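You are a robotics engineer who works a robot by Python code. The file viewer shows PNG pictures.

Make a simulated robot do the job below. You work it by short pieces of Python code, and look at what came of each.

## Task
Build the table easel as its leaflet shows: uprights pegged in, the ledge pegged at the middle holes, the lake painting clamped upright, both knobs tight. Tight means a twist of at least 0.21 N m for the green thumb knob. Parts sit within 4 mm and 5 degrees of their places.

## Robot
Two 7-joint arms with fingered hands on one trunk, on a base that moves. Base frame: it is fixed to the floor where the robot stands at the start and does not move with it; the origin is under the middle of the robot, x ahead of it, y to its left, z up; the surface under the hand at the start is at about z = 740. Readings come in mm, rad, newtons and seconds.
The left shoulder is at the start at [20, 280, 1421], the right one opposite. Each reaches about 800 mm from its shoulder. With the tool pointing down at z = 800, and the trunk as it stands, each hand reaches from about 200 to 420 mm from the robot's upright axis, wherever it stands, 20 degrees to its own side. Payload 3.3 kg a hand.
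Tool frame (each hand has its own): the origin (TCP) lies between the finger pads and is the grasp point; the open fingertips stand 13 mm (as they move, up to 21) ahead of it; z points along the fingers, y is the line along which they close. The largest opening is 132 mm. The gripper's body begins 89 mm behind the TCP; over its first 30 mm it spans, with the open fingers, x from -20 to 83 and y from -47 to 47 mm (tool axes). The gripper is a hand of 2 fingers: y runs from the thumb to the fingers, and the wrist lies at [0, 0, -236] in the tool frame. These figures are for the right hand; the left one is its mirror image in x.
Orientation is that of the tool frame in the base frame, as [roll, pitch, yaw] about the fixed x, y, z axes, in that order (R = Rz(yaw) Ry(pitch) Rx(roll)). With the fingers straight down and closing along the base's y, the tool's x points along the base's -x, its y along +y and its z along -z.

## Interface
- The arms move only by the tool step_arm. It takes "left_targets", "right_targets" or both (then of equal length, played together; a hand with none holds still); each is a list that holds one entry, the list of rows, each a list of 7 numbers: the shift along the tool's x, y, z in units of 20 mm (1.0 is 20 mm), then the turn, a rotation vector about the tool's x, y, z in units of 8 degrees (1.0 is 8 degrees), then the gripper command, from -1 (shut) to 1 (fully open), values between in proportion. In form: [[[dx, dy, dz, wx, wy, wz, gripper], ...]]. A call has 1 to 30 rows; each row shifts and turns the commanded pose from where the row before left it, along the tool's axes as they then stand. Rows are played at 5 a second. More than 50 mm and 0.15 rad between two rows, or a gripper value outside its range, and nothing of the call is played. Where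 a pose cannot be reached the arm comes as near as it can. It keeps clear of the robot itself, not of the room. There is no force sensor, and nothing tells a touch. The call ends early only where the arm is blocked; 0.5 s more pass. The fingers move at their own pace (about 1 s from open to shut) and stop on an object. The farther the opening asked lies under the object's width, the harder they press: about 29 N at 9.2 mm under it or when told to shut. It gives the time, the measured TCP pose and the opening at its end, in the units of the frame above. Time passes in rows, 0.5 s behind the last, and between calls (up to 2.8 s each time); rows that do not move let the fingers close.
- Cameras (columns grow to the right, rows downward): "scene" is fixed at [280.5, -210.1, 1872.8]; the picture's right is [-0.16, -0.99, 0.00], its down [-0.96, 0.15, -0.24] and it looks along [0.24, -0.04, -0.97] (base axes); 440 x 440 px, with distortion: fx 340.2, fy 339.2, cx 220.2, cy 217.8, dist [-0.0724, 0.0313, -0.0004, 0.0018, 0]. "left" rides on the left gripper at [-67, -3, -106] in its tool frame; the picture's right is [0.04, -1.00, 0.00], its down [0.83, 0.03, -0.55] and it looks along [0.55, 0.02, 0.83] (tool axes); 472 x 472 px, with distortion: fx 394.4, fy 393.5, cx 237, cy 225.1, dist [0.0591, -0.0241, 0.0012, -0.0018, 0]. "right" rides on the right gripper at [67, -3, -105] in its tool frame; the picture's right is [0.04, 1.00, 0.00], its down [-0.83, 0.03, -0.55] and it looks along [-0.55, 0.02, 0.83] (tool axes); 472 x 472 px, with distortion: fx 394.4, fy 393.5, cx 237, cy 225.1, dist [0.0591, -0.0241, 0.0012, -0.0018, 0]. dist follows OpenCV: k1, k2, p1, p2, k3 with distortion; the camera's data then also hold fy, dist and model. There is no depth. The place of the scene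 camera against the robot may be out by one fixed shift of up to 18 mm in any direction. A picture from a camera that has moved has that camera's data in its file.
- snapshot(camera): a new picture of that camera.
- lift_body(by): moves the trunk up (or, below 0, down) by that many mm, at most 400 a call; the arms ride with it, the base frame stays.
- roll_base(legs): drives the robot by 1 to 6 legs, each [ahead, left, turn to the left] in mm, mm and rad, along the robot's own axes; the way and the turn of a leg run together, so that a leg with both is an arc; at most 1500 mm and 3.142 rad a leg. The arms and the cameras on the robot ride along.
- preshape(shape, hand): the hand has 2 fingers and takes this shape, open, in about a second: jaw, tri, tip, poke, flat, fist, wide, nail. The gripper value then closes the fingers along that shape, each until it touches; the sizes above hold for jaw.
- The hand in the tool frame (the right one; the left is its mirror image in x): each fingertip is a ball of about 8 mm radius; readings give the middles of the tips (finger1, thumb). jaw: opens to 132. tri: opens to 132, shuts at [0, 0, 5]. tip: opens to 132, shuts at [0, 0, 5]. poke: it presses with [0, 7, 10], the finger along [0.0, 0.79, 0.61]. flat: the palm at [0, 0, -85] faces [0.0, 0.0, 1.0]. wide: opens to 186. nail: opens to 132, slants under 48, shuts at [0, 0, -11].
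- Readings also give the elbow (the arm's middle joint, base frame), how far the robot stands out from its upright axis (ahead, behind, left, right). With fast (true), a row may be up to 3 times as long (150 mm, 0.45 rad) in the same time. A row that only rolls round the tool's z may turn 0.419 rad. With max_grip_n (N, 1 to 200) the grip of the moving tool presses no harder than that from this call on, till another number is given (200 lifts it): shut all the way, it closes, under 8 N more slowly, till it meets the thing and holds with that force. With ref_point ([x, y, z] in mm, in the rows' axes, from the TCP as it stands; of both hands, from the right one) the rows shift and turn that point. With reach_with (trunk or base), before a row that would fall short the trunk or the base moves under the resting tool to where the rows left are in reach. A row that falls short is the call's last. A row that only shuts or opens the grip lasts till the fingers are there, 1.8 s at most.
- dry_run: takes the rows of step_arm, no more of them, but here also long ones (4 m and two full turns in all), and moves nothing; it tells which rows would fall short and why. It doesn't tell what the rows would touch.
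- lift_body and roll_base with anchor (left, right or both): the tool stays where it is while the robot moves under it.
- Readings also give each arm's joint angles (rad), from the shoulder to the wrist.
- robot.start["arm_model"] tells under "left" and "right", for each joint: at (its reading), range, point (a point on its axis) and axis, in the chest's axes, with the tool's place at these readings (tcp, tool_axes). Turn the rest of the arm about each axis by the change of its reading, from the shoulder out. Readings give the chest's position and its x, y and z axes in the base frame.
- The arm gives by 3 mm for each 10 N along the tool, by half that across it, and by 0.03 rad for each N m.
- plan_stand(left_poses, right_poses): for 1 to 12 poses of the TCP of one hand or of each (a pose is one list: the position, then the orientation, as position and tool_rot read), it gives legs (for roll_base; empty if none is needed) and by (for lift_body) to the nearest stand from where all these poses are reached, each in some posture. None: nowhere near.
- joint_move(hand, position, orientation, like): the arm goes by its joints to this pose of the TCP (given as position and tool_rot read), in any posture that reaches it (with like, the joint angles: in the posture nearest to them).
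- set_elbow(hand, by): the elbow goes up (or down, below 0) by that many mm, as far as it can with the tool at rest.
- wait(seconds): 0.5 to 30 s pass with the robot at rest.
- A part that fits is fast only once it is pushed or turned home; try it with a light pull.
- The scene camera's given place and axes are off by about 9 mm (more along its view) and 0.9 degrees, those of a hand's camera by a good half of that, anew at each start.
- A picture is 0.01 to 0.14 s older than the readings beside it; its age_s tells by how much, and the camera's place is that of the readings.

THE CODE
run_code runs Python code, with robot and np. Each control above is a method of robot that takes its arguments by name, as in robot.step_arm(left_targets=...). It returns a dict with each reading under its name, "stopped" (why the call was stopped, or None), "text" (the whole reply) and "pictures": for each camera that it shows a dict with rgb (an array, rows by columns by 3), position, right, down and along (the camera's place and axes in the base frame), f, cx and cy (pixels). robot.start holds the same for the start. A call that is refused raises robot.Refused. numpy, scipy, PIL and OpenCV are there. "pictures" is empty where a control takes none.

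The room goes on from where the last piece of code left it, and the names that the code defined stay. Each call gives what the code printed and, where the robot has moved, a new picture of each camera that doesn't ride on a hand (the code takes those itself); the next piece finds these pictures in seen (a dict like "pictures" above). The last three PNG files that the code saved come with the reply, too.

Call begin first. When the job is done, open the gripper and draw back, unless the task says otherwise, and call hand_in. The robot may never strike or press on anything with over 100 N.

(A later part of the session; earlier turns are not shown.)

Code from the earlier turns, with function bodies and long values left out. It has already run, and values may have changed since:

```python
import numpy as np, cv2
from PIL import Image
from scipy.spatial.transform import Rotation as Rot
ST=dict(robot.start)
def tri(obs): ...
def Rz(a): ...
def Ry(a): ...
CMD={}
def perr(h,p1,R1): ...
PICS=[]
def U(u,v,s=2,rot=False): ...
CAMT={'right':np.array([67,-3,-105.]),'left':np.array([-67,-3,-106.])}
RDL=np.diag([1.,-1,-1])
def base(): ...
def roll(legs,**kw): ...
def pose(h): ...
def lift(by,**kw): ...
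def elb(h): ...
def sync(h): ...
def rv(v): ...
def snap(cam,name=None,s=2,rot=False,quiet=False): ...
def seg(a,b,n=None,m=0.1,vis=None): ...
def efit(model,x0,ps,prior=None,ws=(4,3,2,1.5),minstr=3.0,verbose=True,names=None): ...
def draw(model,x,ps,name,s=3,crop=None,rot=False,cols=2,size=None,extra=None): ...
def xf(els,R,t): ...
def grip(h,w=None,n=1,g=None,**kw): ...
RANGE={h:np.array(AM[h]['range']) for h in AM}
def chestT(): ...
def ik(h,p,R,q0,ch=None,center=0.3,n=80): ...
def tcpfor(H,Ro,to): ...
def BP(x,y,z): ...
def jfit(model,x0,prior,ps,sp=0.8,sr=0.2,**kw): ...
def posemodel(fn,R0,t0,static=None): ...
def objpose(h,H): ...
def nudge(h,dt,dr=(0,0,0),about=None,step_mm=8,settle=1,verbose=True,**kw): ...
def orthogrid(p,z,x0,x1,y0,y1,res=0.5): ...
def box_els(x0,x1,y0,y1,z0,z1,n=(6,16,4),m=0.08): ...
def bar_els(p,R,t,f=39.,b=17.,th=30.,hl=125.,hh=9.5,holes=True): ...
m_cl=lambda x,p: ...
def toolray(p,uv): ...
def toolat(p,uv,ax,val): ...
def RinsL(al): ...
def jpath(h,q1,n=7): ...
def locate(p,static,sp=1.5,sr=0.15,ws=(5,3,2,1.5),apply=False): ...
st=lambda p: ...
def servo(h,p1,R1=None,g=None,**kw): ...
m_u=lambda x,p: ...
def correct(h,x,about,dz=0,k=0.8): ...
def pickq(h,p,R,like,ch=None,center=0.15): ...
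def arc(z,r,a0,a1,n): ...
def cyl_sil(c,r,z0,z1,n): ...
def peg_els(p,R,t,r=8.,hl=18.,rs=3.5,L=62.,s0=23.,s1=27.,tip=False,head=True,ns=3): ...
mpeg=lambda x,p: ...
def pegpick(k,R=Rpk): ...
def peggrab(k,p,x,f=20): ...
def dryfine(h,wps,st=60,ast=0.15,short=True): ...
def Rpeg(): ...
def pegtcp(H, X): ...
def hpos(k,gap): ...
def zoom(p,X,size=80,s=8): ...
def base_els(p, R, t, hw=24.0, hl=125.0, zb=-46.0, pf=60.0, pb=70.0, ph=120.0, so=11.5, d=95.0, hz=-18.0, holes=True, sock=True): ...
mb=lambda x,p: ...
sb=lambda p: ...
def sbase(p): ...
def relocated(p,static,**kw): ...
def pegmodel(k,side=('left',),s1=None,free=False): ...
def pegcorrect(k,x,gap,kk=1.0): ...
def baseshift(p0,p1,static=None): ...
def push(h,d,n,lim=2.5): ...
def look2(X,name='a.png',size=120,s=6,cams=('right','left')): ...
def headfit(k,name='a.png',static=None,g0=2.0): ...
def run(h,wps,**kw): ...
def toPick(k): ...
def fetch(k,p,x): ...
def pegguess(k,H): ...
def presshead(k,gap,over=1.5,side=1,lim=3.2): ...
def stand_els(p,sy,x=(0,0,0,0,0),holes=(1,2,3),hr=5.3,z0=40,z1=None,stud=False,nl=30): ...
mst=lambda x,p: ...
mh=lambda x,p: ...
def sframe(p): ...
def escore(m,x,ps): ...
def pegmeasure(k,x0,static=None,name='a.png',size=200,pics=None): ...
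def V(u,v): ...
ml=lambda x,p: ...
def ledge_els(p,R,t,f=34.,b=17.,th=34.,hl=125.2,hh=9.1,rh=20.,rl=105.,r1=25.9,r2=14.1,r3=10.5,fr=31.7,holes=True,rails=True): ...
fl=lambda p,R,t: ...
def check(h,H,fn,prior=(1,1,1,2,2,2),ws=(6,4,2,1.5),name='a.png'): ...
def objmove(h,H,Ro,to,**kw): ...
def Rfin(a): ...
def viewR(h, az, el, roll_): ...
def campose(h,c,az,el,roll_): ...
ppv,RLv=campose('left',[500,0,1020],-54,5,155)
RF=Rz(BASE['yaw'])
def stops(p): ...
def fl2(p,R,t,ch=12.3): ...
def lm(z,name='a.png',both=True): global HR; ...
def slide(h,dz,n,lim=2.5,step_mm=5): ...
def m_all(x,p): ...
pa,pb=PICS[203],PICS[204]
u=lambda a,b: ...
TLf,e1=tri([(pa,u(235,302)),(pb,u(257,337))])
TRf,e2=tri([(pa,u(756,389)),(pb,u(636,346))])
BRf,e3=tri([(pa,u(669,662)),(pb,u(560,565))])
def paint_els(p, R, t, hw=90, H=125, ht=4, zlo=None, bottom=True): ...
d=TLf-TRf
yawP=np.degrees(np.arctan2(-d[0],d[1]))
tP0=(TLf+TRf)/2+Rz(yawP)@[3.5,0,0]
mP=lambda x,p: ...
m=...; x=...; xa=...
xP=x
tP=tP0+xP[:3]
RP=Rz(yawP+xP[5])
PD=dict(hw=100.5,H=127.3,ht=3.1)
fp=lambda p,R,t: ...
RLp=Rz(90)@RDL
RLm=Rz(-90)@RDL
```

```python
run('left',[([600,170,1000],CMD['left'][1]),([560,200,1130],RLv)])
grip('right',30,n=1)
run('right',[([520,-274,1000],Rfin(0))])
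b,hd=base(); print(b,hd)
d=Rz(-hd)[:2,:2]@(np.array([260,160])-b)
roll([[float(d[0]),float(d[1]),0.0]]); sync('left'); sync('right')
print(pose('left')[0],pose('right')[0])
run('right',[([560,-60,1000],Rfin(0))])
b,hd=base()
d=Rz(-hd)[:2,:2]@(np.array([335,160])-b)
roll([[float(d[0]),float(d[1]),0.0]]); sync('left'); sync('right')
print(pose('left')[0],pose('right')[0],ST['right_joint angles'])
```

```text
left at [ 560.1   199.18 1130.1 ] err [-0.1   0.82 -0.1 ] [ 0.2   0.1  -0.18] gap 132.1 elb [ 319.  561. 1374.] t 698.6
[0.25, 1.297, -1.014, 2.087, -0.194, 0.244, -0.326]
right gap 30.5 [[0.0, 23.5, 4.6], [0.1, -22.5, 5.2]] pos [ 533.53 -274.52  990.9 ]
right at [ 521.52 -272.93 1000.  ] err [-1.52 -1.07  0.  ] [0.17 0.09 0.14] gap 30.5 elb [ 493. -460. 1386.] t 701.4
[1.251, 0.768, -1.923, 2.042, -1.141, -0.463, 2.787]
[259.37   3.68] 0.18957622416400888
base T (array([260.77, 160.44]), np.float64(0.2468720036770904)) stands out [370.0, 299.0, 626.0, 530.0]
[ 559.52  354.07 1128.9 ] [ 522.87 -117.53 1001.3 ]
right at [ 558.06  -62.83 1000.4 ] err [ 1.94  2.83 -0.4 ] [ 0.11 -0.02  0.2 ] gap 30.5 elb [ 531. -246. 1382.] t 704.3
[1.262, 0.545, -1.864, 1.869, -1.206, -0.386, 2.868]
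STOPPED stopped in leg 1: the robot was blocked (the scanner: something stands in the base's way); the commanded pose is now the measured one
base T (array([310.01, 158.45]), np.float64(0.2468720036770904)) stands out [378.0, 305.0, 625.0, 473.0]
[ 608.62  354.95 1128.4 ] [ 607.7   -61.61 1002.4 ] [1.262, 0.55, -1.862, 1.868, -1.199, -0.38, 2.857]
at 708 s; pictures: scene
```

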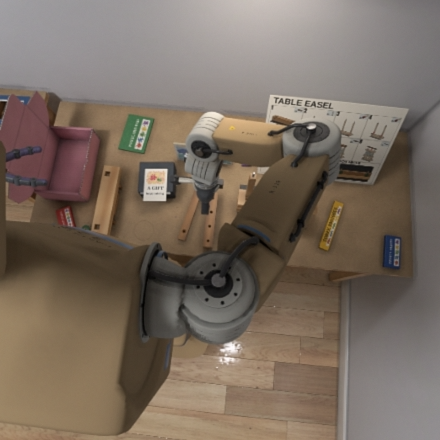

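```python
c,Rch=chestT(); print(c)
for cz in (1260,1220,1180,1140):
  for a in (0,12):
    for nm,pp in [('pick',[826,-20,857]),('up',[826,-20,905])]:
        q,e,mg,el=ik('right',pp,Rfin(a),[1.2,0.6,-1.8,1.3,-1.0,0,2.0],ch=[c[0],c[1],cz],center=0.15)
        print(cz,a,nm,q.round(2),'e %.1f m %.2f'%(e,mg),el.round(0))
```

```text
[ 313.04  160.7  1468.3 ]
1260 0 pick [ 1.49 -0.15 -2.54  0.49 -0.9   0.75  2.53] e 0.0 m 0.02 [ 611.  -59. 1216.]
1260 0 up [ 1.6  -0.11 -2.37  0.56 -1.1   0.68  2.4 ] e 0.0 m 0.20 [ 616.  -66. 1250.]
1260 12 pick [ 1.47  0.04 -2.21  0.56 -0.95  0.64  2.32] e 0.0 m 0.35 [ 617. -107. 1216.]
1260 12 up [ 1.58  0.11 -2.11  0.7  -1.07  0.57  2.3 ] e 0.0 m 0.40 [ 621. -125. 1251.]
1220 0 pick [ 1.58 -0.12 -2.39  0.55 -1.07  0.68  2.41] e 0.0 m 0.17 [ 616.  -65. 1204.]
1220 0 up [ 1.7  -0.08 -2.33  0.65 -1.16  0.68  2.39] e 0.0 m 0.24 [ 617.  -74. 1240.]
1220 12 pick [ 1.56  0.1  -2.11  0.68 -1.05  0.57  2.3 ] e 0.0 m 0.41 [ 621. -123. 1206.]
1220 12 up [ 1.69  0.14 -2.11  0.79 -1.1   0.6   2.35] e 0.0 m 0.37 [ 620. -134. 1241.]
1180 0 pick [ 1.68 -0.09 -2.33  0.63 -1.15  0.68  2.39] e 0.0 m 0.23 [ 617.  -73. 1194.]
1180 0 up [ 1.8  -0.08 -2.35  0.7  -1.18  0.75  2.41] e 0.0 m 0.21 [ 614.  -76. 1228.]
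1180 12 pick [ 1.66  0.14 -2.11  0.78 -1.1   0.59  2.34] e 0.0 m 0.37 [ 620. -133. 1195.]
1180 12 up [ 1.79  0.15 -2.15  0.85 -1.12  0.67  2.38] e 0.0 m 0.35 [ 616. -137. 1230.]
1140 0 pick [ 1.78 -0.07 -2.34  0.7  -1.18  0.73  2.41] e 0.0 m 0.22 [ 615.  -76. 1183.]
1140 0 up [ 1.9  -0.09 -2.43  0.75 -1.16  0.87  2.44] e 0.0 m 0.14 [ 608.  -74. 1216.]
1140 12 pick [ 1.77  0.15 -2.14  0.84 -1.11  0.66  2.38] e 0.0 m 0.35 [ 617. -137. 1184.]
1140 12 up [ 1.89  0.13 -2.2   0.87 -1.13  0.77  2.4 ] e 0.0 m 0.34 [ 611. -134. 1217.]
at 708 s; pictures: none, as the robot has not moved
```

```python
run('right',[([720,-30,970],Rfin(10))])
run('left',[([640,290,1110],RLv)])
lift(-110,anchor='right'); sync('left'); sync('right')
lift(-130,anchor='both'); sync('left'); sync('right')
print(ST['right_joint angles'],ST['left_joint angles'],elb('left'),elb('right'))
print(dryfine('right',[([826,-20,920],Rfin(10)),([826,-20,857],Rfin(10))],st=30))
```

```text
right at [721.29 -29.22 969.9 ] err [-1.29 -0.78  0.1 ] [ 0.15 -0.09  0.01] gap 30.5 elb [ 591. -209. 1364.] t 709.0
[1.215, 0.398, -1.799, 1.213, -0.984, -0.061, 2.368]
left at [ 640.7   288.33 1111.5 ] err [-0.7   1.67 -1.5 ] [-0.12  0.01 -0.2 ] gap 132.1 elb [ 407.  678. 1312.] t 710.6
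[0.365, 1.033, -1.026, 2.012, -0.33, 0.063, -0.328]
chest [ 315.21  161.48 1360.9 ] L [ 640.95  288.19 1000.7 ] R [721.2  -29.66 969.4 ]
chest [ 317.46  161.55 1228.3 ] L [ 640.43  288.57 1001.1 ] R [720.93 -29.42 969.2 ]
[1.726, 0.543, -1.595, 1.682, -1.443, 0.188, 2.737] [0.452, 1.159, -0.667, 2.374, -0.609, -0.038, 0.096] [ 408.64  700.42 1118.4 ] [ 595.01 -244.93 1266.3 ]
[4, 7] every row is in reach
at 715 s; pictures: scene
```

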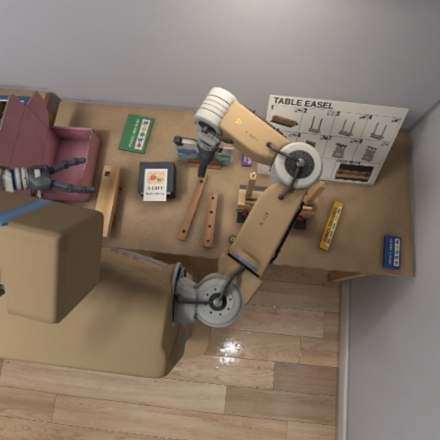

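```python
Rp=Rz(0.5)@Rfin(10)
run('right',[([826,-20,915],Rp)],settle=1)
print(elb('right'))
pr=snap('right',quiet=True)
m=posemodel(fp,RP,tP); x=efit(m,np.zeros(6),[pr],prior=[5,3,1,.2,1,1],ws=(10,6,3,2,1.5))
draw(m,x,[pr],'a.png',s=2,cols=1)
```

```text
right at [825.71 -20.04 915.5 ] err [ 0.29  0.04 -0.5 ] [-0.08 -0.26 -0.09] gap 30.5 elb [ 625. -141. 1252.] t 716.7
[1.703, 0.157, -2.014, 0.836, -1.196, 0.501, 2.316]
[ 624.81 -140.87 1252.3 ]
fit n 38 med px 0.28 
 x [-2.49  0.31 -1.25 -0.01 -0.04 -0.66] 
 sd [0.04 0.81 0.85 0.2  0.99 0.05]
at 717 s; pictures: scene, a.png
```

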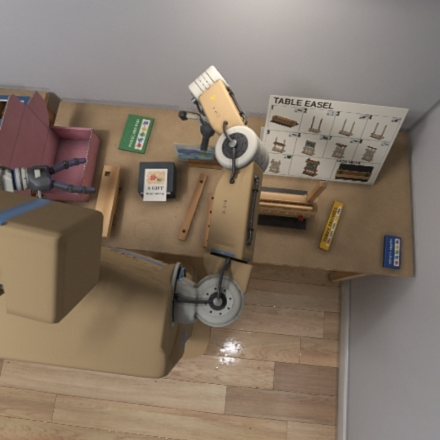

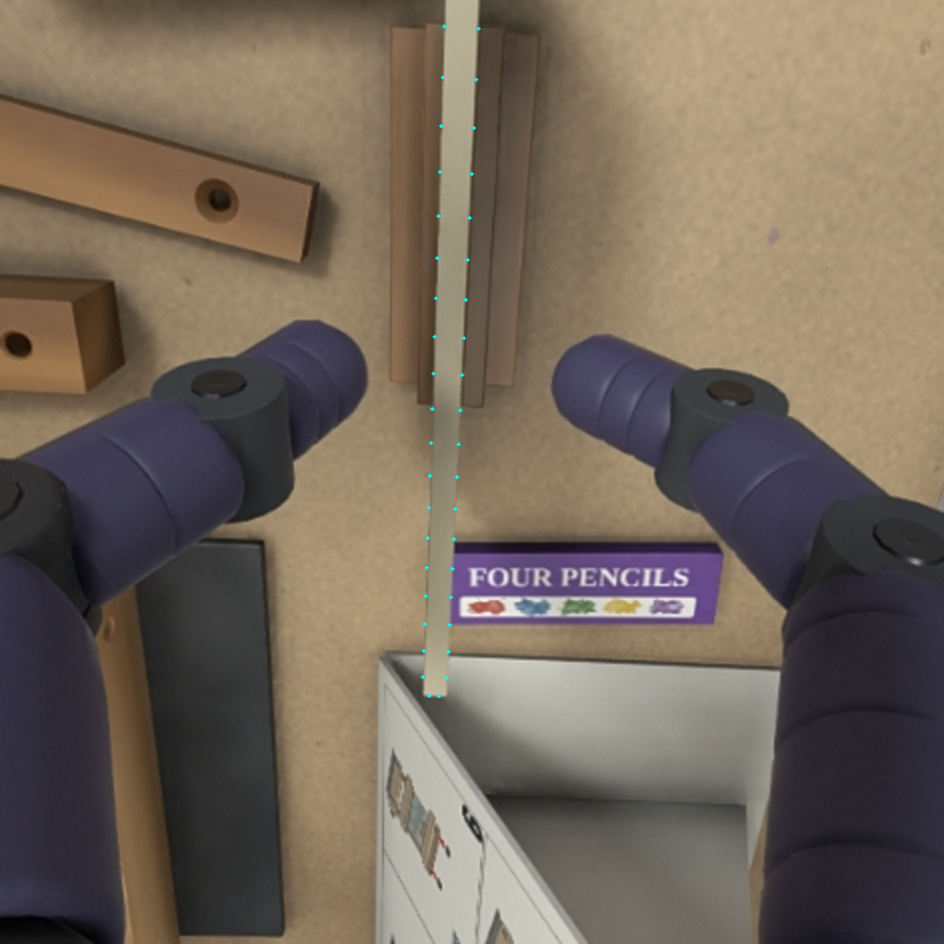

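```python
tP2=tP+x[:3]*[1,0.5,0.3]; RP2=Rz(x[5])@RP
yawp=np.degrees(np.arctan2(RP2[1,0],RP2[0,0])); Rp=Rz(yawp)@Rfin(7)
pg=tP2+[0,0,-20]-5*Rp[:,2]
print(tP2,yawp,pg)
run('right',[(pg+[0,0,40],Rp)],step_mm=15)
run('right',[(pg,Rp)],step_mm=12,settle=1)
pr=snap('right',quiet=True)
m=posemodel(fp,RP2,tP2); x=efit(m,np.zeros(6),[pr],prior=[3,1,1,.2,1,1],ws=(10,6,3,2,1.5))
draw(m,x,[pr],'a.png',s=2,cols=1)
t,R=pr['tcp']; print('in tool',R.T@(tP2+x[:3]-t))
```

```text
[823.27 -19.53 872.27] 0.10030290338499627 [823.27 -20.14 857.23]
right at [821.85 -17.54 897.9 ] err [ 1.42 -2.6  -0.67] [ 0.01  0.03 -0.21] gap 30.5 elb [ 626. -127. 1241.] t 718.3
[1.672, 0.12, -2.028, 0.824, -1.194, 0.45, 2.342]
right at [823.89 -21.35 856.  ] err [-0.62  1.21  1.23] [ 0.07  0.03 -0.21] gap 30.5 elb [ 625. -121. 1214.] t 719.5
[1.58, 0.089, -2.059, 0.733, -1.131, 0.443, 2.313]
fit n 35 med px 0.47 
 x [ 0.63 -1.46 -0.09 -0.19 -0.03  0.06] 
 sd [0.03 0.75 0.52 0.19 1.   0.03]
in tool [  2.31   0.02 -16.02]
at 720 s; pictures: scene, a.png
```

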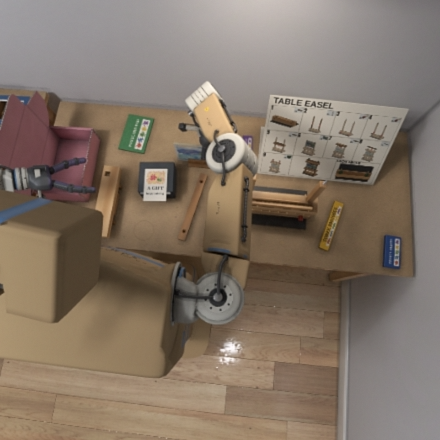

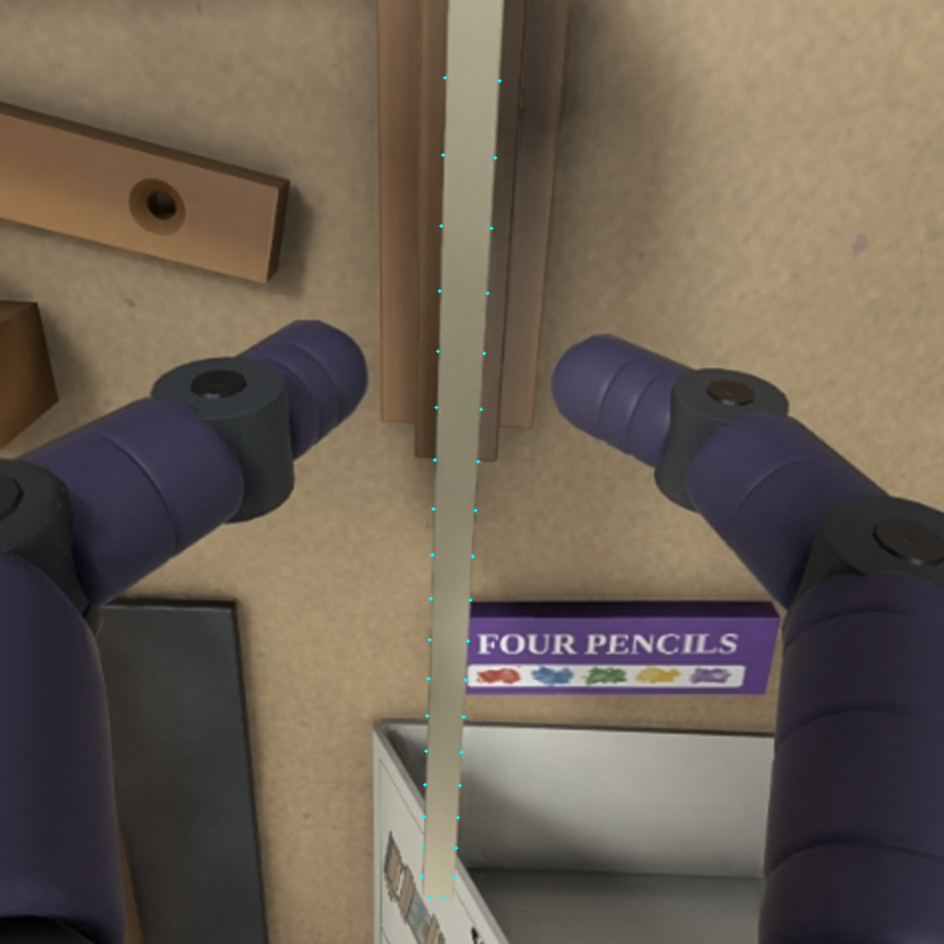

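```python
PD['ht']=2.95
tP3=tP2+x[:3]; RP3=Rz(x[5])@RP2
grip('right',14,n=2,max_grip_n=20)
grip('right',g=-1,n=3,max_grip_n=20)
t,R=pose('right'); HP=(R.T@RP3,R.T@(tP3-t))
HP=check('right',HP,fp,prior=(1,1,.5,1,.5,1),name='b.png')
for i in range(4):
    nudge('right',[0,0,8],step_mm=4,settle=0)
HP=check('right',HP,fp,prior=(.3,1,.5,1,2,1))
print(objpose('right',HP))
```

```text
right gap 13.0 [[0.4, 13.9, 4.4], [0.0, -14.5, 5.5]] pos [823.98 -21.32 856.2 ]
right gap 2.6 [[-0.3, 8.3, 5.4], [-0.7, -8.5, 4.5]] pos [824.03 -21.11 855.7 ]
fit n 34 med px 0.26 
 x [-0.37  0.98 -0.51  0.3  -0.42  0.  ] 
 sd [0.82 0.33 0.38 0.92 0.34 0.12]
right at [823.08 -20.63 863.9 ] err [0.38 0.13 0.96] [ 0.05  0.14 -0.02] gap 2.6 elb [ 624. -124. 1217.] t 723.1
right at [822.45 -21.01 873.2 ] err [ 1.    0.5  -0.34] [ 0.05  0.14 -0.02] gap 2.6 elb [ 626. -128. 1223.] t 723.9
right at [822.74 -20.93 882.9 ] err [ 0.71  0.43 -2.04] [ 0.05  0.14 -0.13] gap 2.6 elb [ 626. -132. 1234.] t 724.5
right at [822.73 -21.66 888.9 ] err [ 0.73  1.15 -0.04] [ 0.05  0.02 -0.03] gap 2.6 elb [ 625. -132. 1237.] t 725.4
fit n 33 med px 0.25 
 x [ 0.    0.32 -0.21 -0.    0.34 -0.19] 
 sd [0.3  0.34 0.46 0.92 0.35 0.12]
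(array([[ 1., -0.,  0.],
       [ 0.,  1.,  0.],
       [-0., -0.,  1.]]), array([824.  , -21.96, 906.04]))
at 725 s; pictures: scene, b.png, a.png
```

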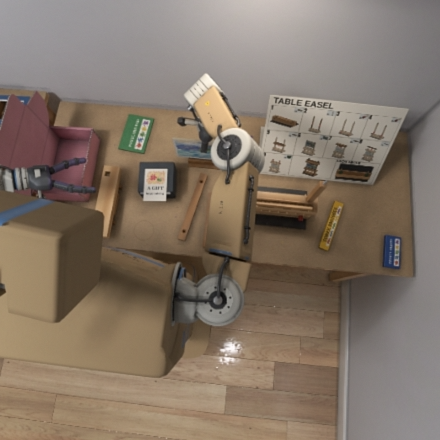

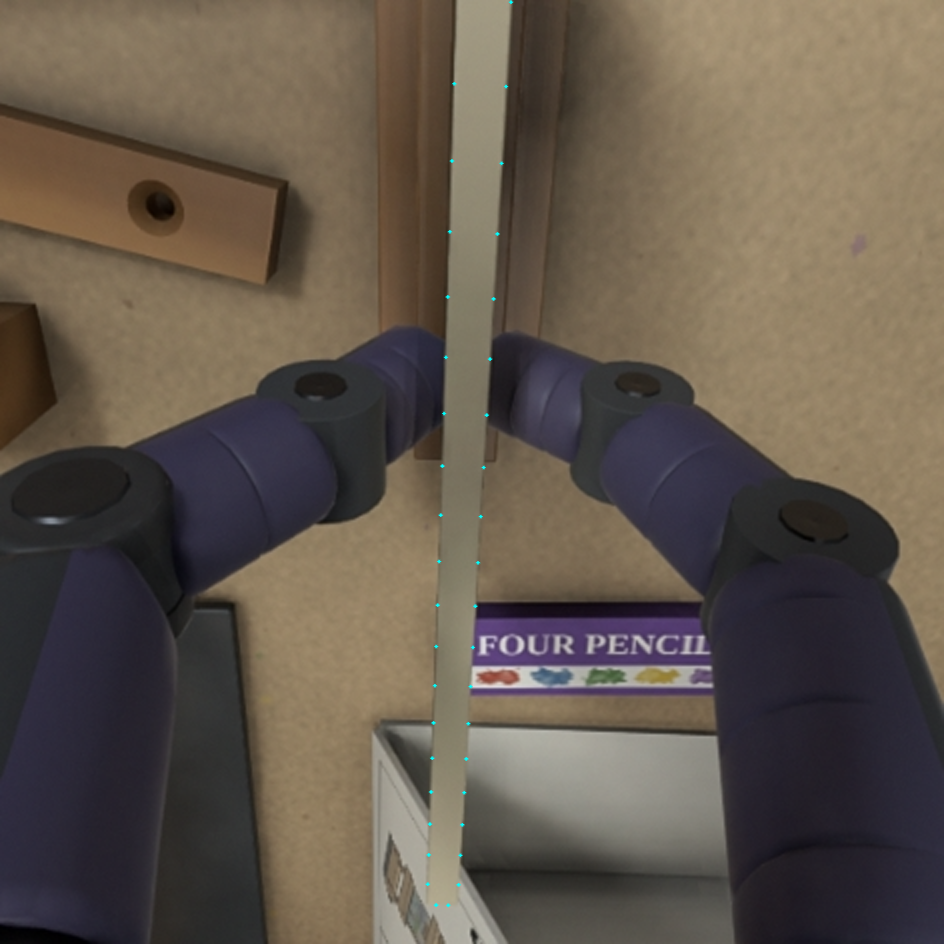

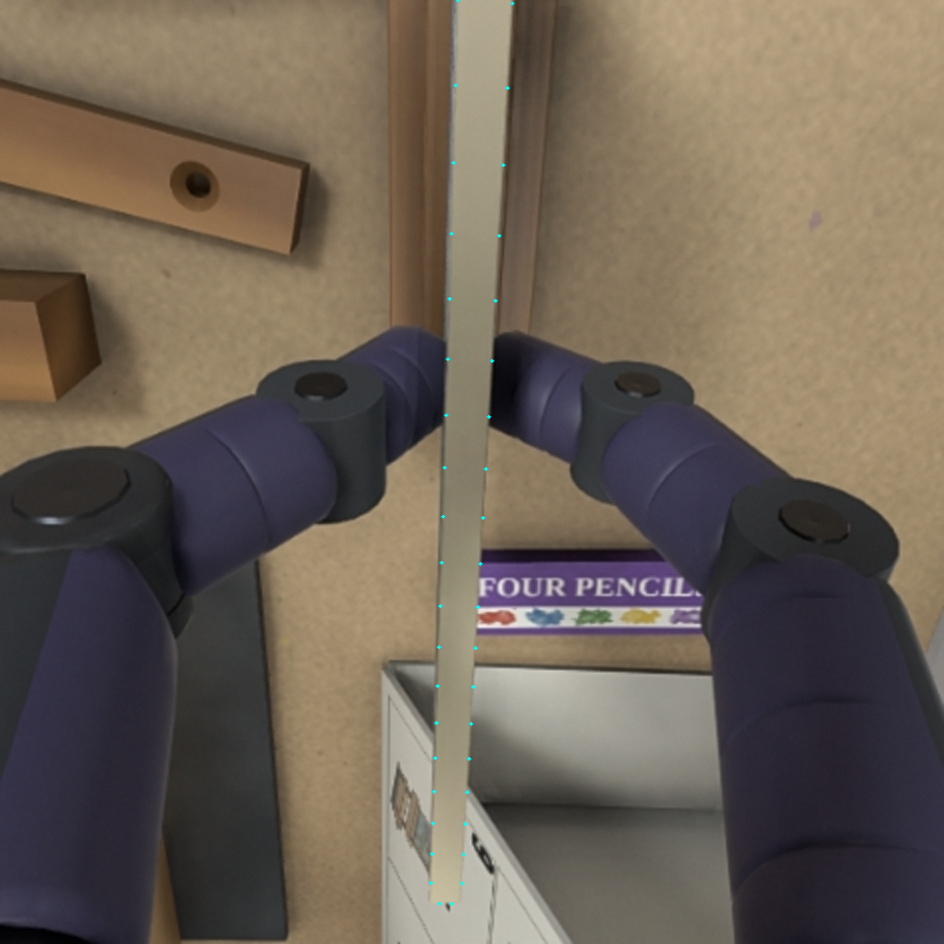

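```python
nudge('right',[0,0,15],step_mm=8)
lift(135); sync('left'); sync('right')
roll([[-50,0,0]]); sync('left'); sync('right')
lift(100,anchor='right'); sync('left'); sync('right')
HP=check('right',HP,fp,prior=(.3,1,.5,1,2,1),name='b.png')
print(objpose('right',HP),pose('left')[0])
w1=[tcpfor(HP,RF,[680,-20,1055]),tcpfor(HP,RF,[585,-40,1055]),tcpfor(HP,RF,[585,-118,1055])]
print(dryfine('right',w1,st=30))
```

```text
right at [822.59 -21.9  904.8 ] err [ 0.87  1.4  -0.94] [-0.01  0.02 -0.15] gap 2.6 elb [ 625. -134. 1246.] t 726.2
chest [ 314.93  160.57 1361.3 ] L [ 640.22  289.76 1133.8 ] R [ 825.38  -20.34 1038.1 ]
base T (array([256.64, 158.83]), np.float64(0.2468720036770904)) stands out [567.0, 298.0, 609.0, 334.0]
chest [ 265.46  161.88 1459.2 ] L [ 590.15  288.63 1235.4 ] R [ 775.39  -20.61 1037.8 ]
fit n 34 med px 0.10 
 x [-0.04 -0.04  0.28  0.11 -0.45 -0.02] 
 sd [0.3  0.34 0.43 0.92 0.33 0.12]
(array([[ 1.  , -0.01,  0.01],
       [ 0.01,  1.  ,  0.01],
       [-0.01, -0.01,  1.  ]]), array([ 776.7 ,  -20.76, 1054.66])) [ 590.15  288.63 1235.4 ]
[4, 8, 11] every row is in reach
at 732 s; pictures: scene, b.png
```

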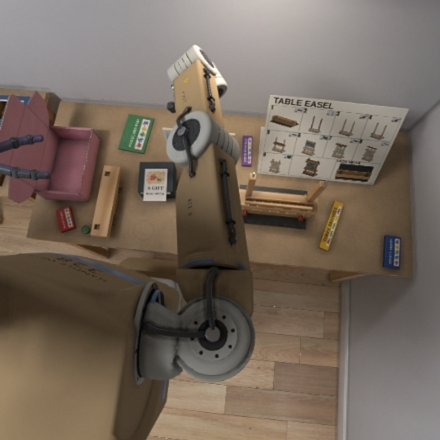

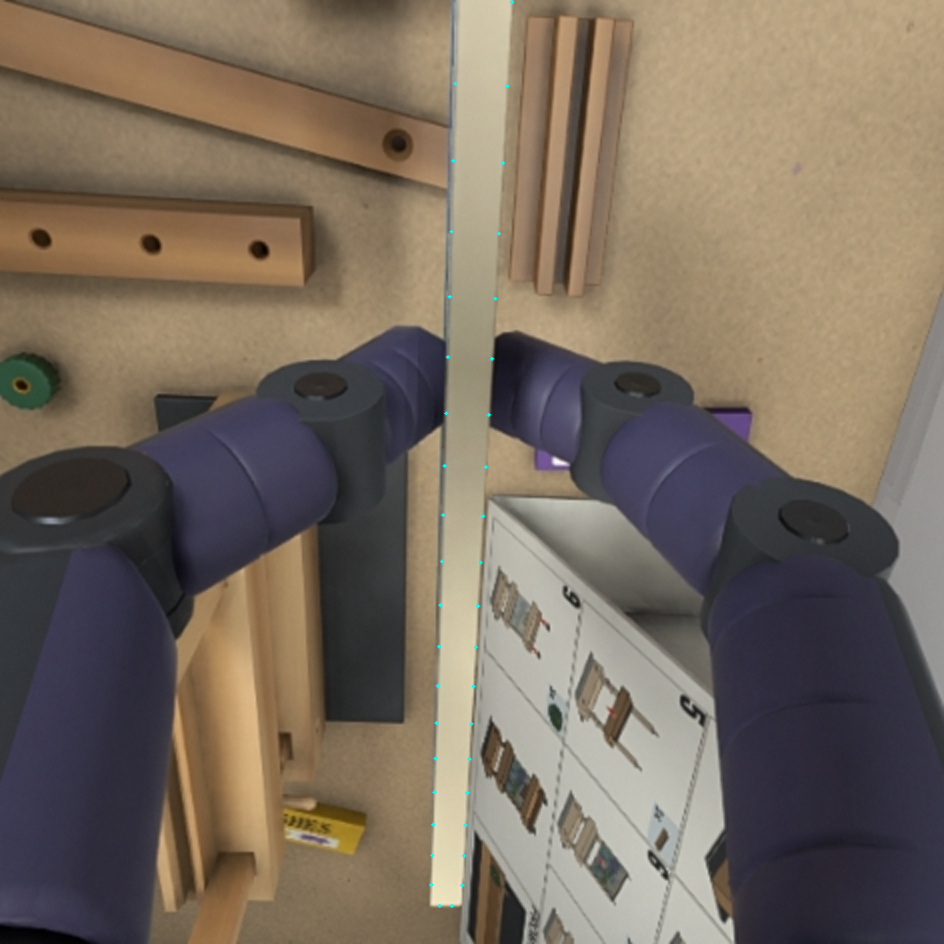

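```python
run('right',w1,step_mm=25)
b,hd=base()
d=Rz(-hd)[:2,:2]@(np.array([260,5])-b)
roll([[float(d[0]),float(d[1]),0.0]]); sync('left'); sync('right')
print(objpose('right',HP),pose('left')[0])
for c_,az,el,rl in [([610,30,975],-80,-10,150),([600,40,975],-78,-10,140),([580,30,975],-72,-10,150)]:
    pp,RR=campose('left',c_,az,el,rl); t=dryfine('left',[([600,100,1050],RLv),(pp,RR)],st=48); print(c_,pp,pp-236*RR[:,2],t[:200])
```

```text
right at [ 583.41 -117.67 1038.5 ] err [ 0.43 -0.02 -0.37] [0.02 0.01 0.03] gap 2.0 elb [ 480. -322. 1395.] t 737.1
[1.248, 0.867, -1.641, 1.916, -1.22, -0.243, 2.56]
base T (array([263.74,  12.18]), np.float64(0.18957622416400888)) stands out [403.0, 299.0, 604.0, 549.0]
(array([[ 1., -0.,  0.],
       [ 0.,  1., -0.],
       [-0.,  0.,  1.]]), array([ 585.28, -270.16, 1054.17])) [ 592.5   137.62 1235.1 ]
[610, 30, 975] [629.58 -91.59 951.21] [ 663.55   91.17 1096.61] [4, 9] left hand would fall short: row 9 (row 9: the arm would meet the robot's body; short by 18.0 mm and 0.035 rad; the last pose is in reach with the trunk moved by -100.0 mm; with reach_with the r
[600, 40, 975] [623.51 -80.96 951.55] [ 668.82  108.96 1084.11] [4, 9] left hand would fall short: row 9 (row 9: the arm would meet the robot's body; short by 14.0 mm and 0.035 rad; the last pose is in reach with the trunk moved by -100.0 mm; with reach_with the r
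[580, 30, 975] [616.31 -87.68 951.21] [ 624.52   98.03 1096.61] [4, 9] every row is in reach
at 739 s; pictures: scene
```

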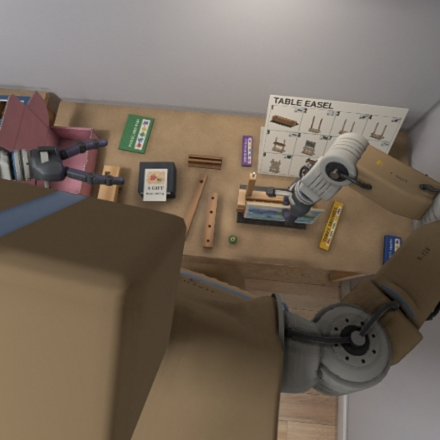

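```python
pp,RR=campose('left',[580,30,975],-72,-10,150)
run('left',[([600,100,1050],RLv),(pp,RR)],settle=1)
run('right',[tcpfor(HP,RF,BP(-26,0,1045))],step_mm=20,settle=1)
pl=snap('left','a.png',rot=True); pr=snap('right','b.png')
print(objpose('right',HP))
```

```text
left at [617.5  -86.95 951.  ] err [-1.18 -0.74  0.21] [-0.15 -0.05 -0.01] gap 132.1 elb [ 480.  249. 1253.] t 743.0
[0.721, -0.063, -1.152, 0.63, -0.791, 0.127, -0.721]
right at [ 646.48 -269.09 1027.6 ] err [-2.82 -3.08  0.53] [-0.04  0.01 -0.14] gap 2.0 elb [ 507. -445. 1389.] t 744.8
[1.264, 0.745, -1.628, 1.597, -1.203, -0.15, 2.379]
pic 210 left [585.69  29.56 979.38]
pic 211 right [ 645.01 -221.24 1144.46]
(array([[ 1., -0., -0.],
       [ 0.,  1., -0.],
       [ 0.,  0.,  1.]]), array([ 647.64, -269.4 , 1044.47]))
at 745 s; pictures: scene, a.png, b.png
```

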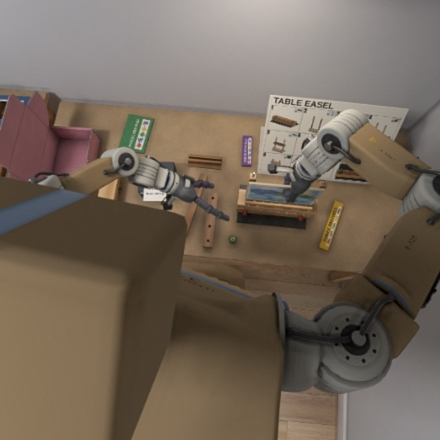

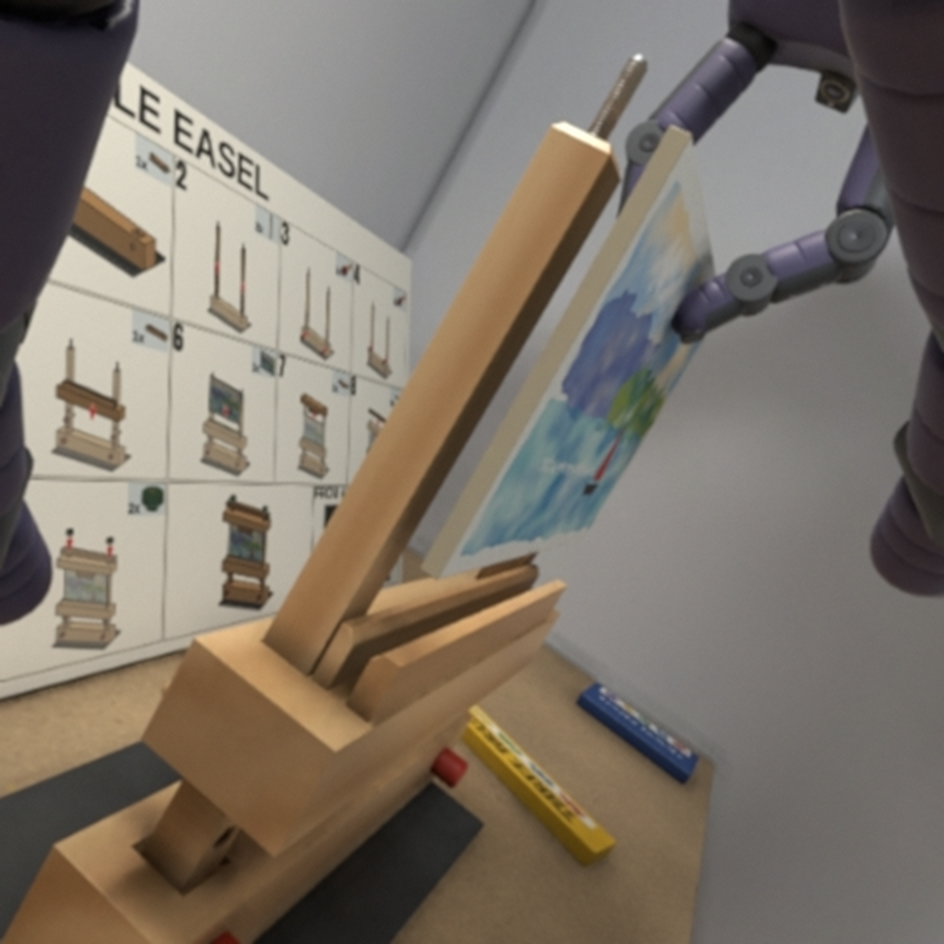

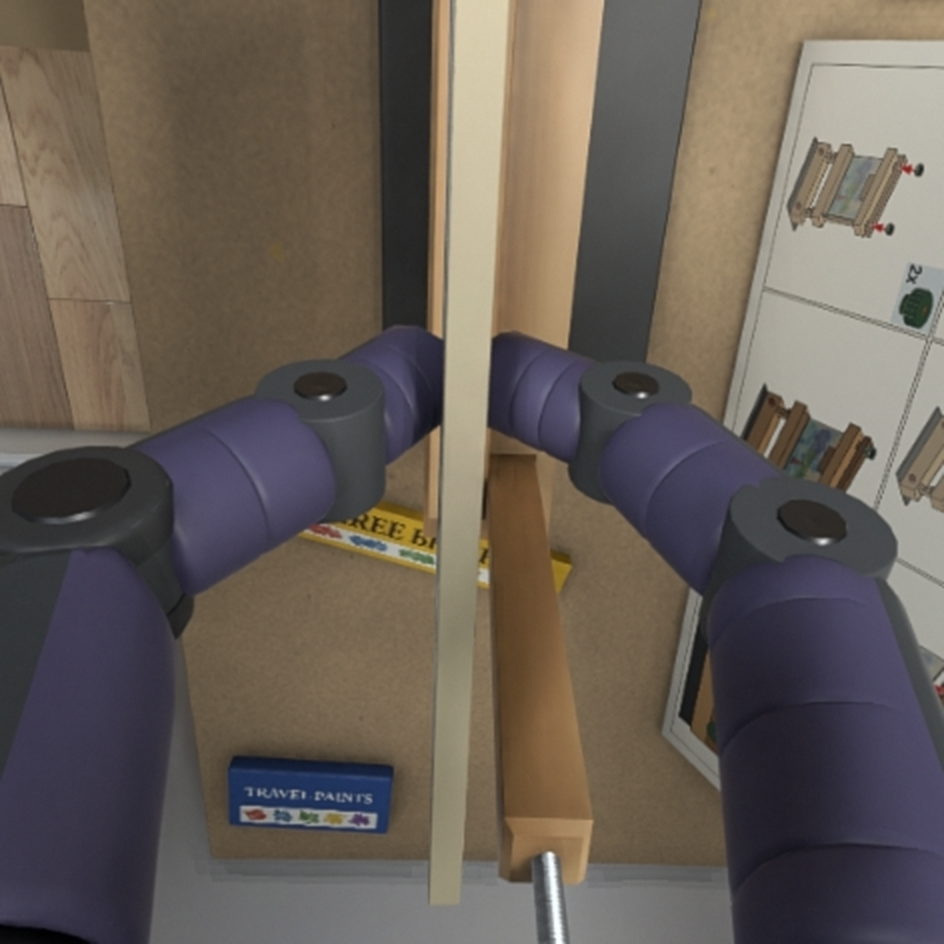

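```python
def fp2(p,R,t):
    hw,H,ht=PD['hw'],PD['H'],PD['ht']; E=paint_els(p,R,t,**PD,bottom=False)
    if p['cam']=='left':
        E+=xf([seg([-ht,-hw,-H],[-ht,hw,-H],20,0.03),seg([-ht,hw,-H],[ht,hw,-H],2,0.3)],R,t)
    return E
def ez(p,e):  # easel above the base; e = tilts of the two uprights (about x, y), ledge dz and ledge pitch
    dx=(e[1]+e[3])/2*np.pi/180*81; dy=-(e[0]+e[2])/2*np.pi/180*81
    Rl=Ry(e[5])@RF; tl=BP(dx,dy,872+e[4])
    if p['cam']=='left':
        E=xf([seg([-34,125.2,0],[17,125.2,0],8),seg([-34,125.2,-34],[17,125.2,-34],8),seg([-34,125.2,-34],[-34,125.2,0],5),seg([17,125.2,-34],[17,125.2,0],5),
              seg([-34,-125,-34],[-34,125,-34],14),seg([17,105,0],[17,125,0],3),seg([-31.7,-105,20],[-31.7,105,20],14)],Rl,tl)
        E+=stand_els(p,1,[0,0,e[0],e[1],0],holes=(),z0=140,stud=True)
    else:
        E=xf([seg([17,-40,0],[17,40,0],14),seg([-34,-125,0],[-34,-100,0],4),seg([-9.1,-86.1,0],[9.1,-86.1,0],4)],Rl,tl)
        E+=stand_els(p,-1,[0,0,e[2],e[3],0],holes=(),z0=125,stud=True)
    return E
def pm(z,name='a.png',e0=np.zeros(6),new=True):
    global HP,pl,pr
    if new: pl=snap('left',quiet=True); pr=snap('right',quiet=True)
    tt=BP(-20,0,z); Ro,to=objpose('right',HP); x0=np.r_[to-tt,np.degrees(Rot.from_matrix(Ro@RF.T).as_rotvec())]; print('from grip',x0)
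    mm=lambda x,p: fp2(p,rv(np.radians(x[3:6]))@RF,tt+x[:3])+ez(p,x[6:])
    x,m,xa=jfit(mm,np.r_[x0,e0],[3,3,2,1,1.5,1,.3,.4,.3,.4,.7,.7],[pl,pr],sp=2,sr=.2,ws=(6,4,3,2,1.5))
    draw(m,xa,[pl,pr],name,s=2)
    Rr=rv(np.radians(x[3:6])); print('bottom offset',x[:3]+Rr@[0,0,-127.3]+[0,0,127.3])
    return x
x=pm(1045,new=False)
```

```text
from grip [-3.18  3.06 -0.53  0.04 -0.01  0.14]
x [-3.43  5.03  0.64 -0.62  0.71  0.26  0.86 -0.02 -1.22 -1.08 -0.34  0.32] 
cams [[-0.35 -0.87 -0.65 -0.04 -0.13  0.16]
 [-0.08  2.47 -0.31 -0.2  -0.07 -0.08]]
bottom offset [-5.    3.64  0.66]
at 745 s; pictures: a.png
```

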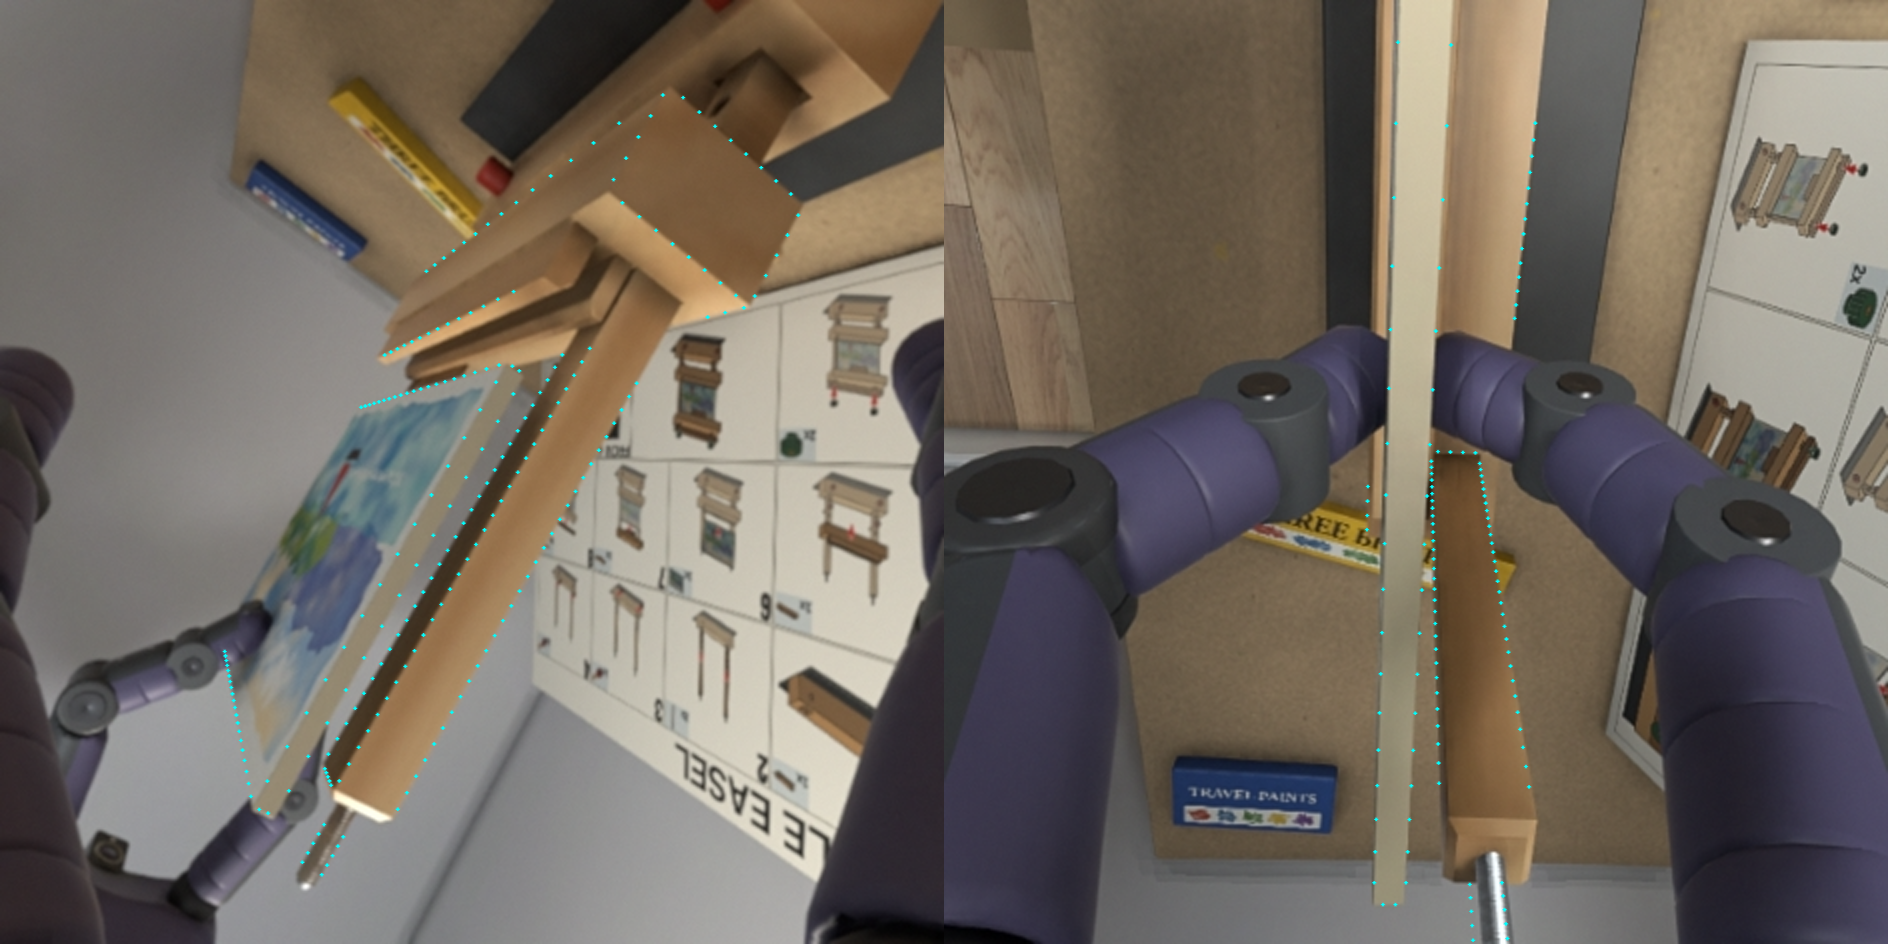

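```python
t0_,_=pose('right'); e_=perr('right',*CMD['right'])[0]; print(e_)
nudge('right',[3.5,-3.5,-22],(0.3,-0.3,-0.2),about=objpose('right',HP)[1],step_mm=8)
x=pm(1023,name='b.png')
Image.fromarray(zoom(pl,BP(-20,90,892),110,8)[::-1,::-1]).save('a.png')
```

```text
[-1.98 -2.16  0.37]
right at [ 649.5  -273.05 1007.  ] err [-1.41 -1.6  -1.06] [0.04 0.28 0.18] gap 2.0 elb [ 504. -442. 1378.] t 745.9
from grip [-0.34 -0.98  0.88  0.27 -0.58 -0.34]
x [-0.46  0.89  0.98  0.23  0.3  -0.09  0.81 -0.19 -1.36 -1.01  0.04  0.88] 
cams [[-1.16  0.52 -0.99 -0.07 -0.01  0.23]
 [-0.07  1.92  1.12 -0.22 -0.02 -0.22]]
bottom offset [-1.12  1.4   0.99]
at 746 s; pictures: scene, b.png, a.png
```

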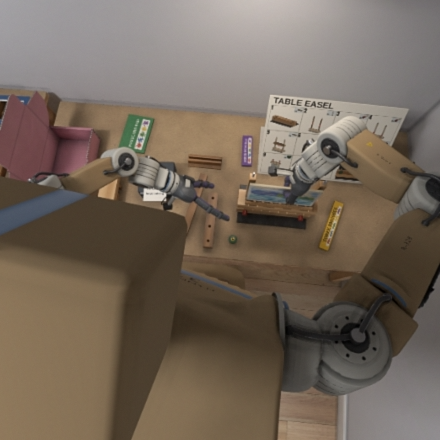

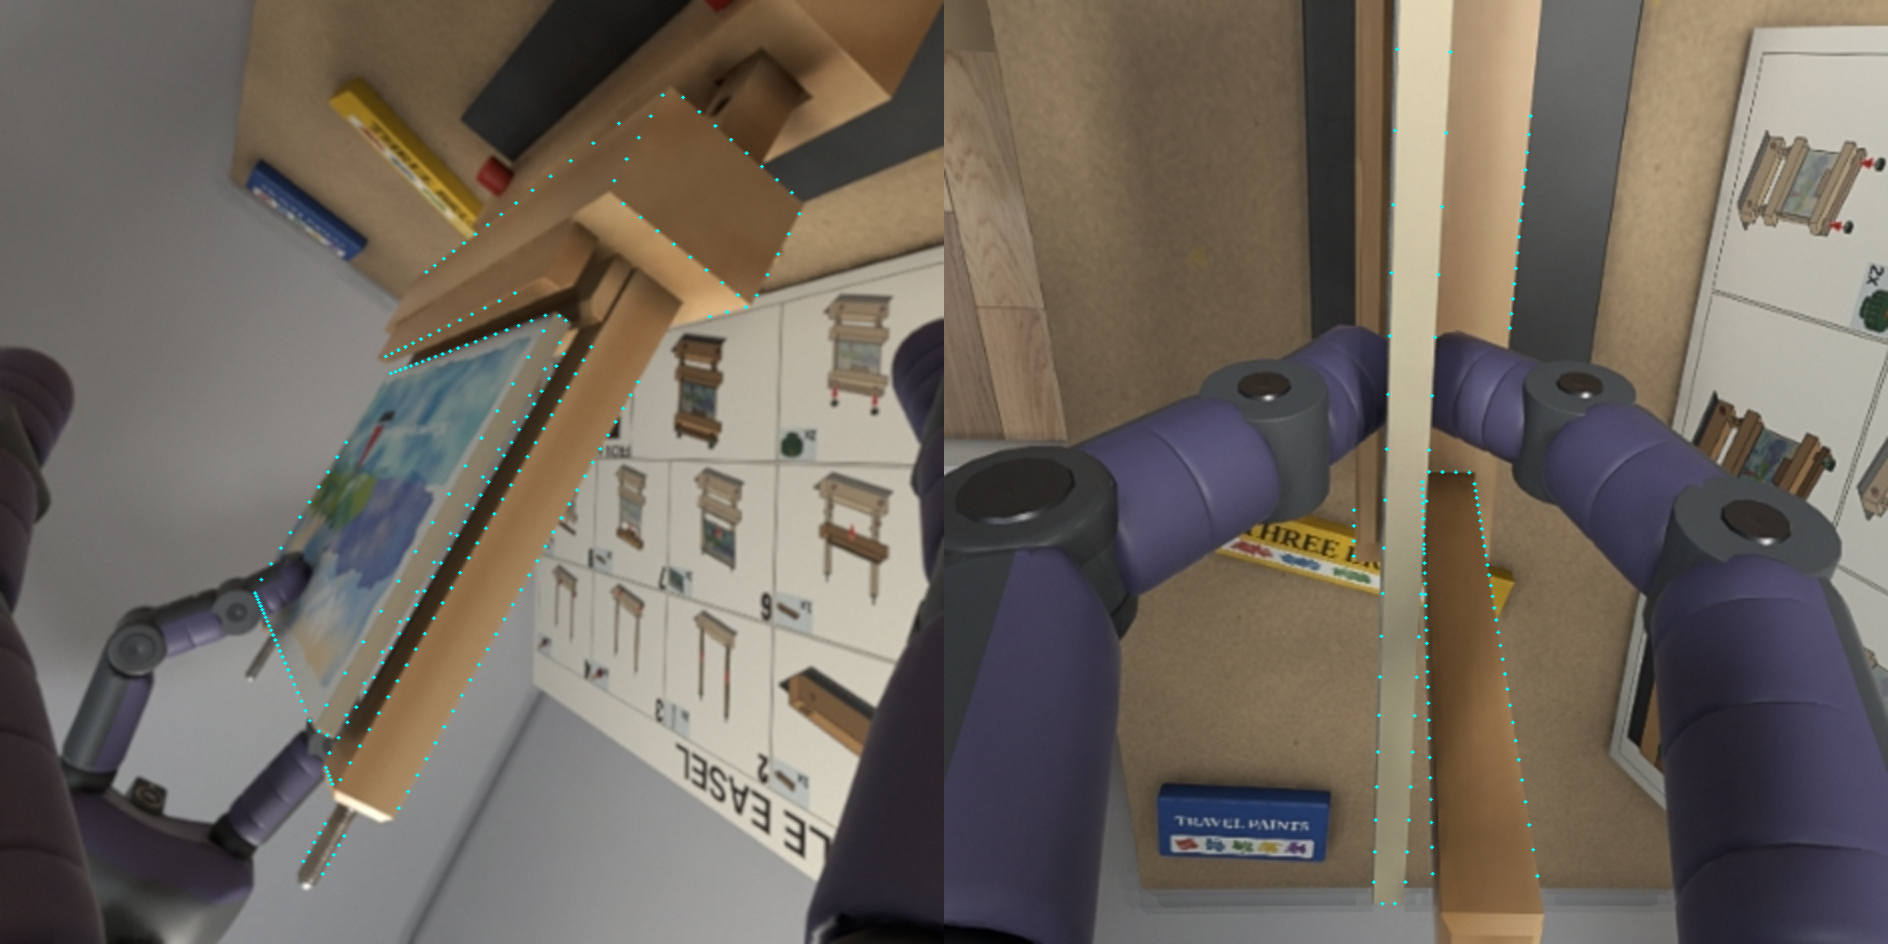

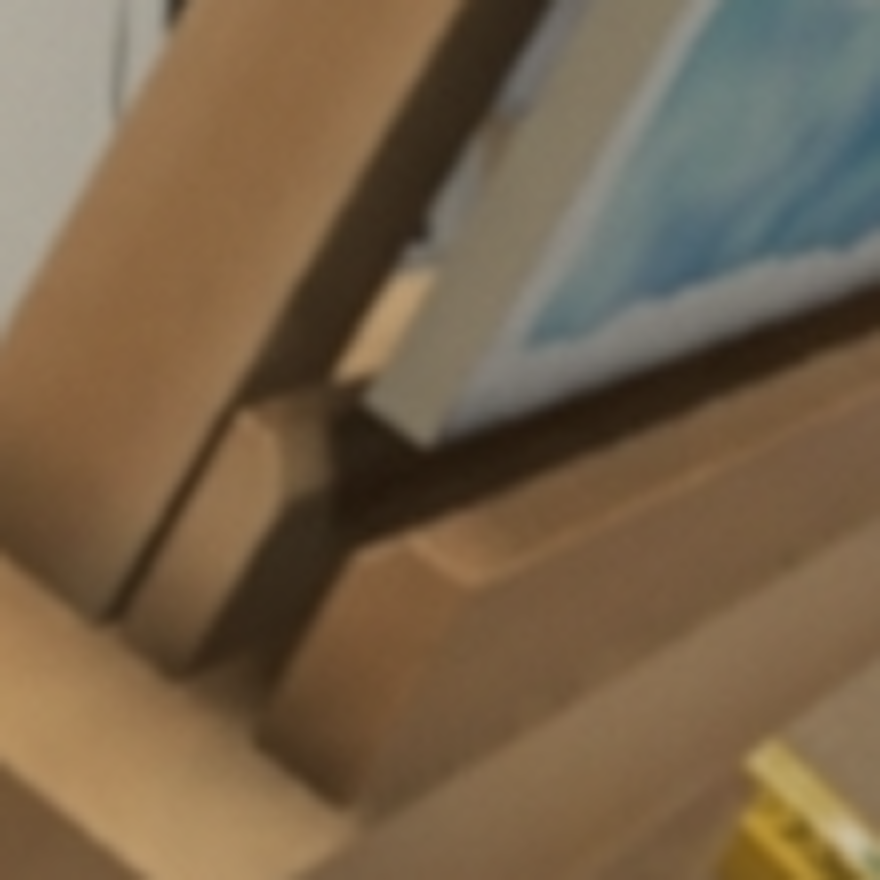

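```python
nudge('right',[0.5,-0.8,-5],step_mm=3)
ok=slide('right',-4,4,step_mm=2.5,lim=2)
x=pm(1002,name='b.png')
Image.fromarray(zoom(pl,BP(-20,90,892),110,8)[::-1,::-1]).save('a.png')
```

```text
right at [ 648.66 -273.79 1001.4 ] err [-0.07 -1.66 -0.46] [0.04 0.28 0.18] gap 2.0 elb [ 505. -445. 1380.] t 746.6
pos [ 648.71 -273.98  999.  ] lag [-0.12 -1.46 -2.06] [0.04 0.28 0.18] gap 2.0
from grip [-1.13 -1.91 13.88  0.27 -0.58 -0.34]
x [-1.15  0.2  13.46  0.    0.17 -0.15  0.88 -0.29 -1.38 -1.18  0.04  0.78] 
cams [[-1.03  0.52 -1.38 -0.12 -0.14  0.16]
 [-0.25  2.69  2.45 -0.24  0.1   0.01]]
bottom offset [-1.54  0.21 13.46]
at 748 s; pictures: scene, b.png, a.png
```

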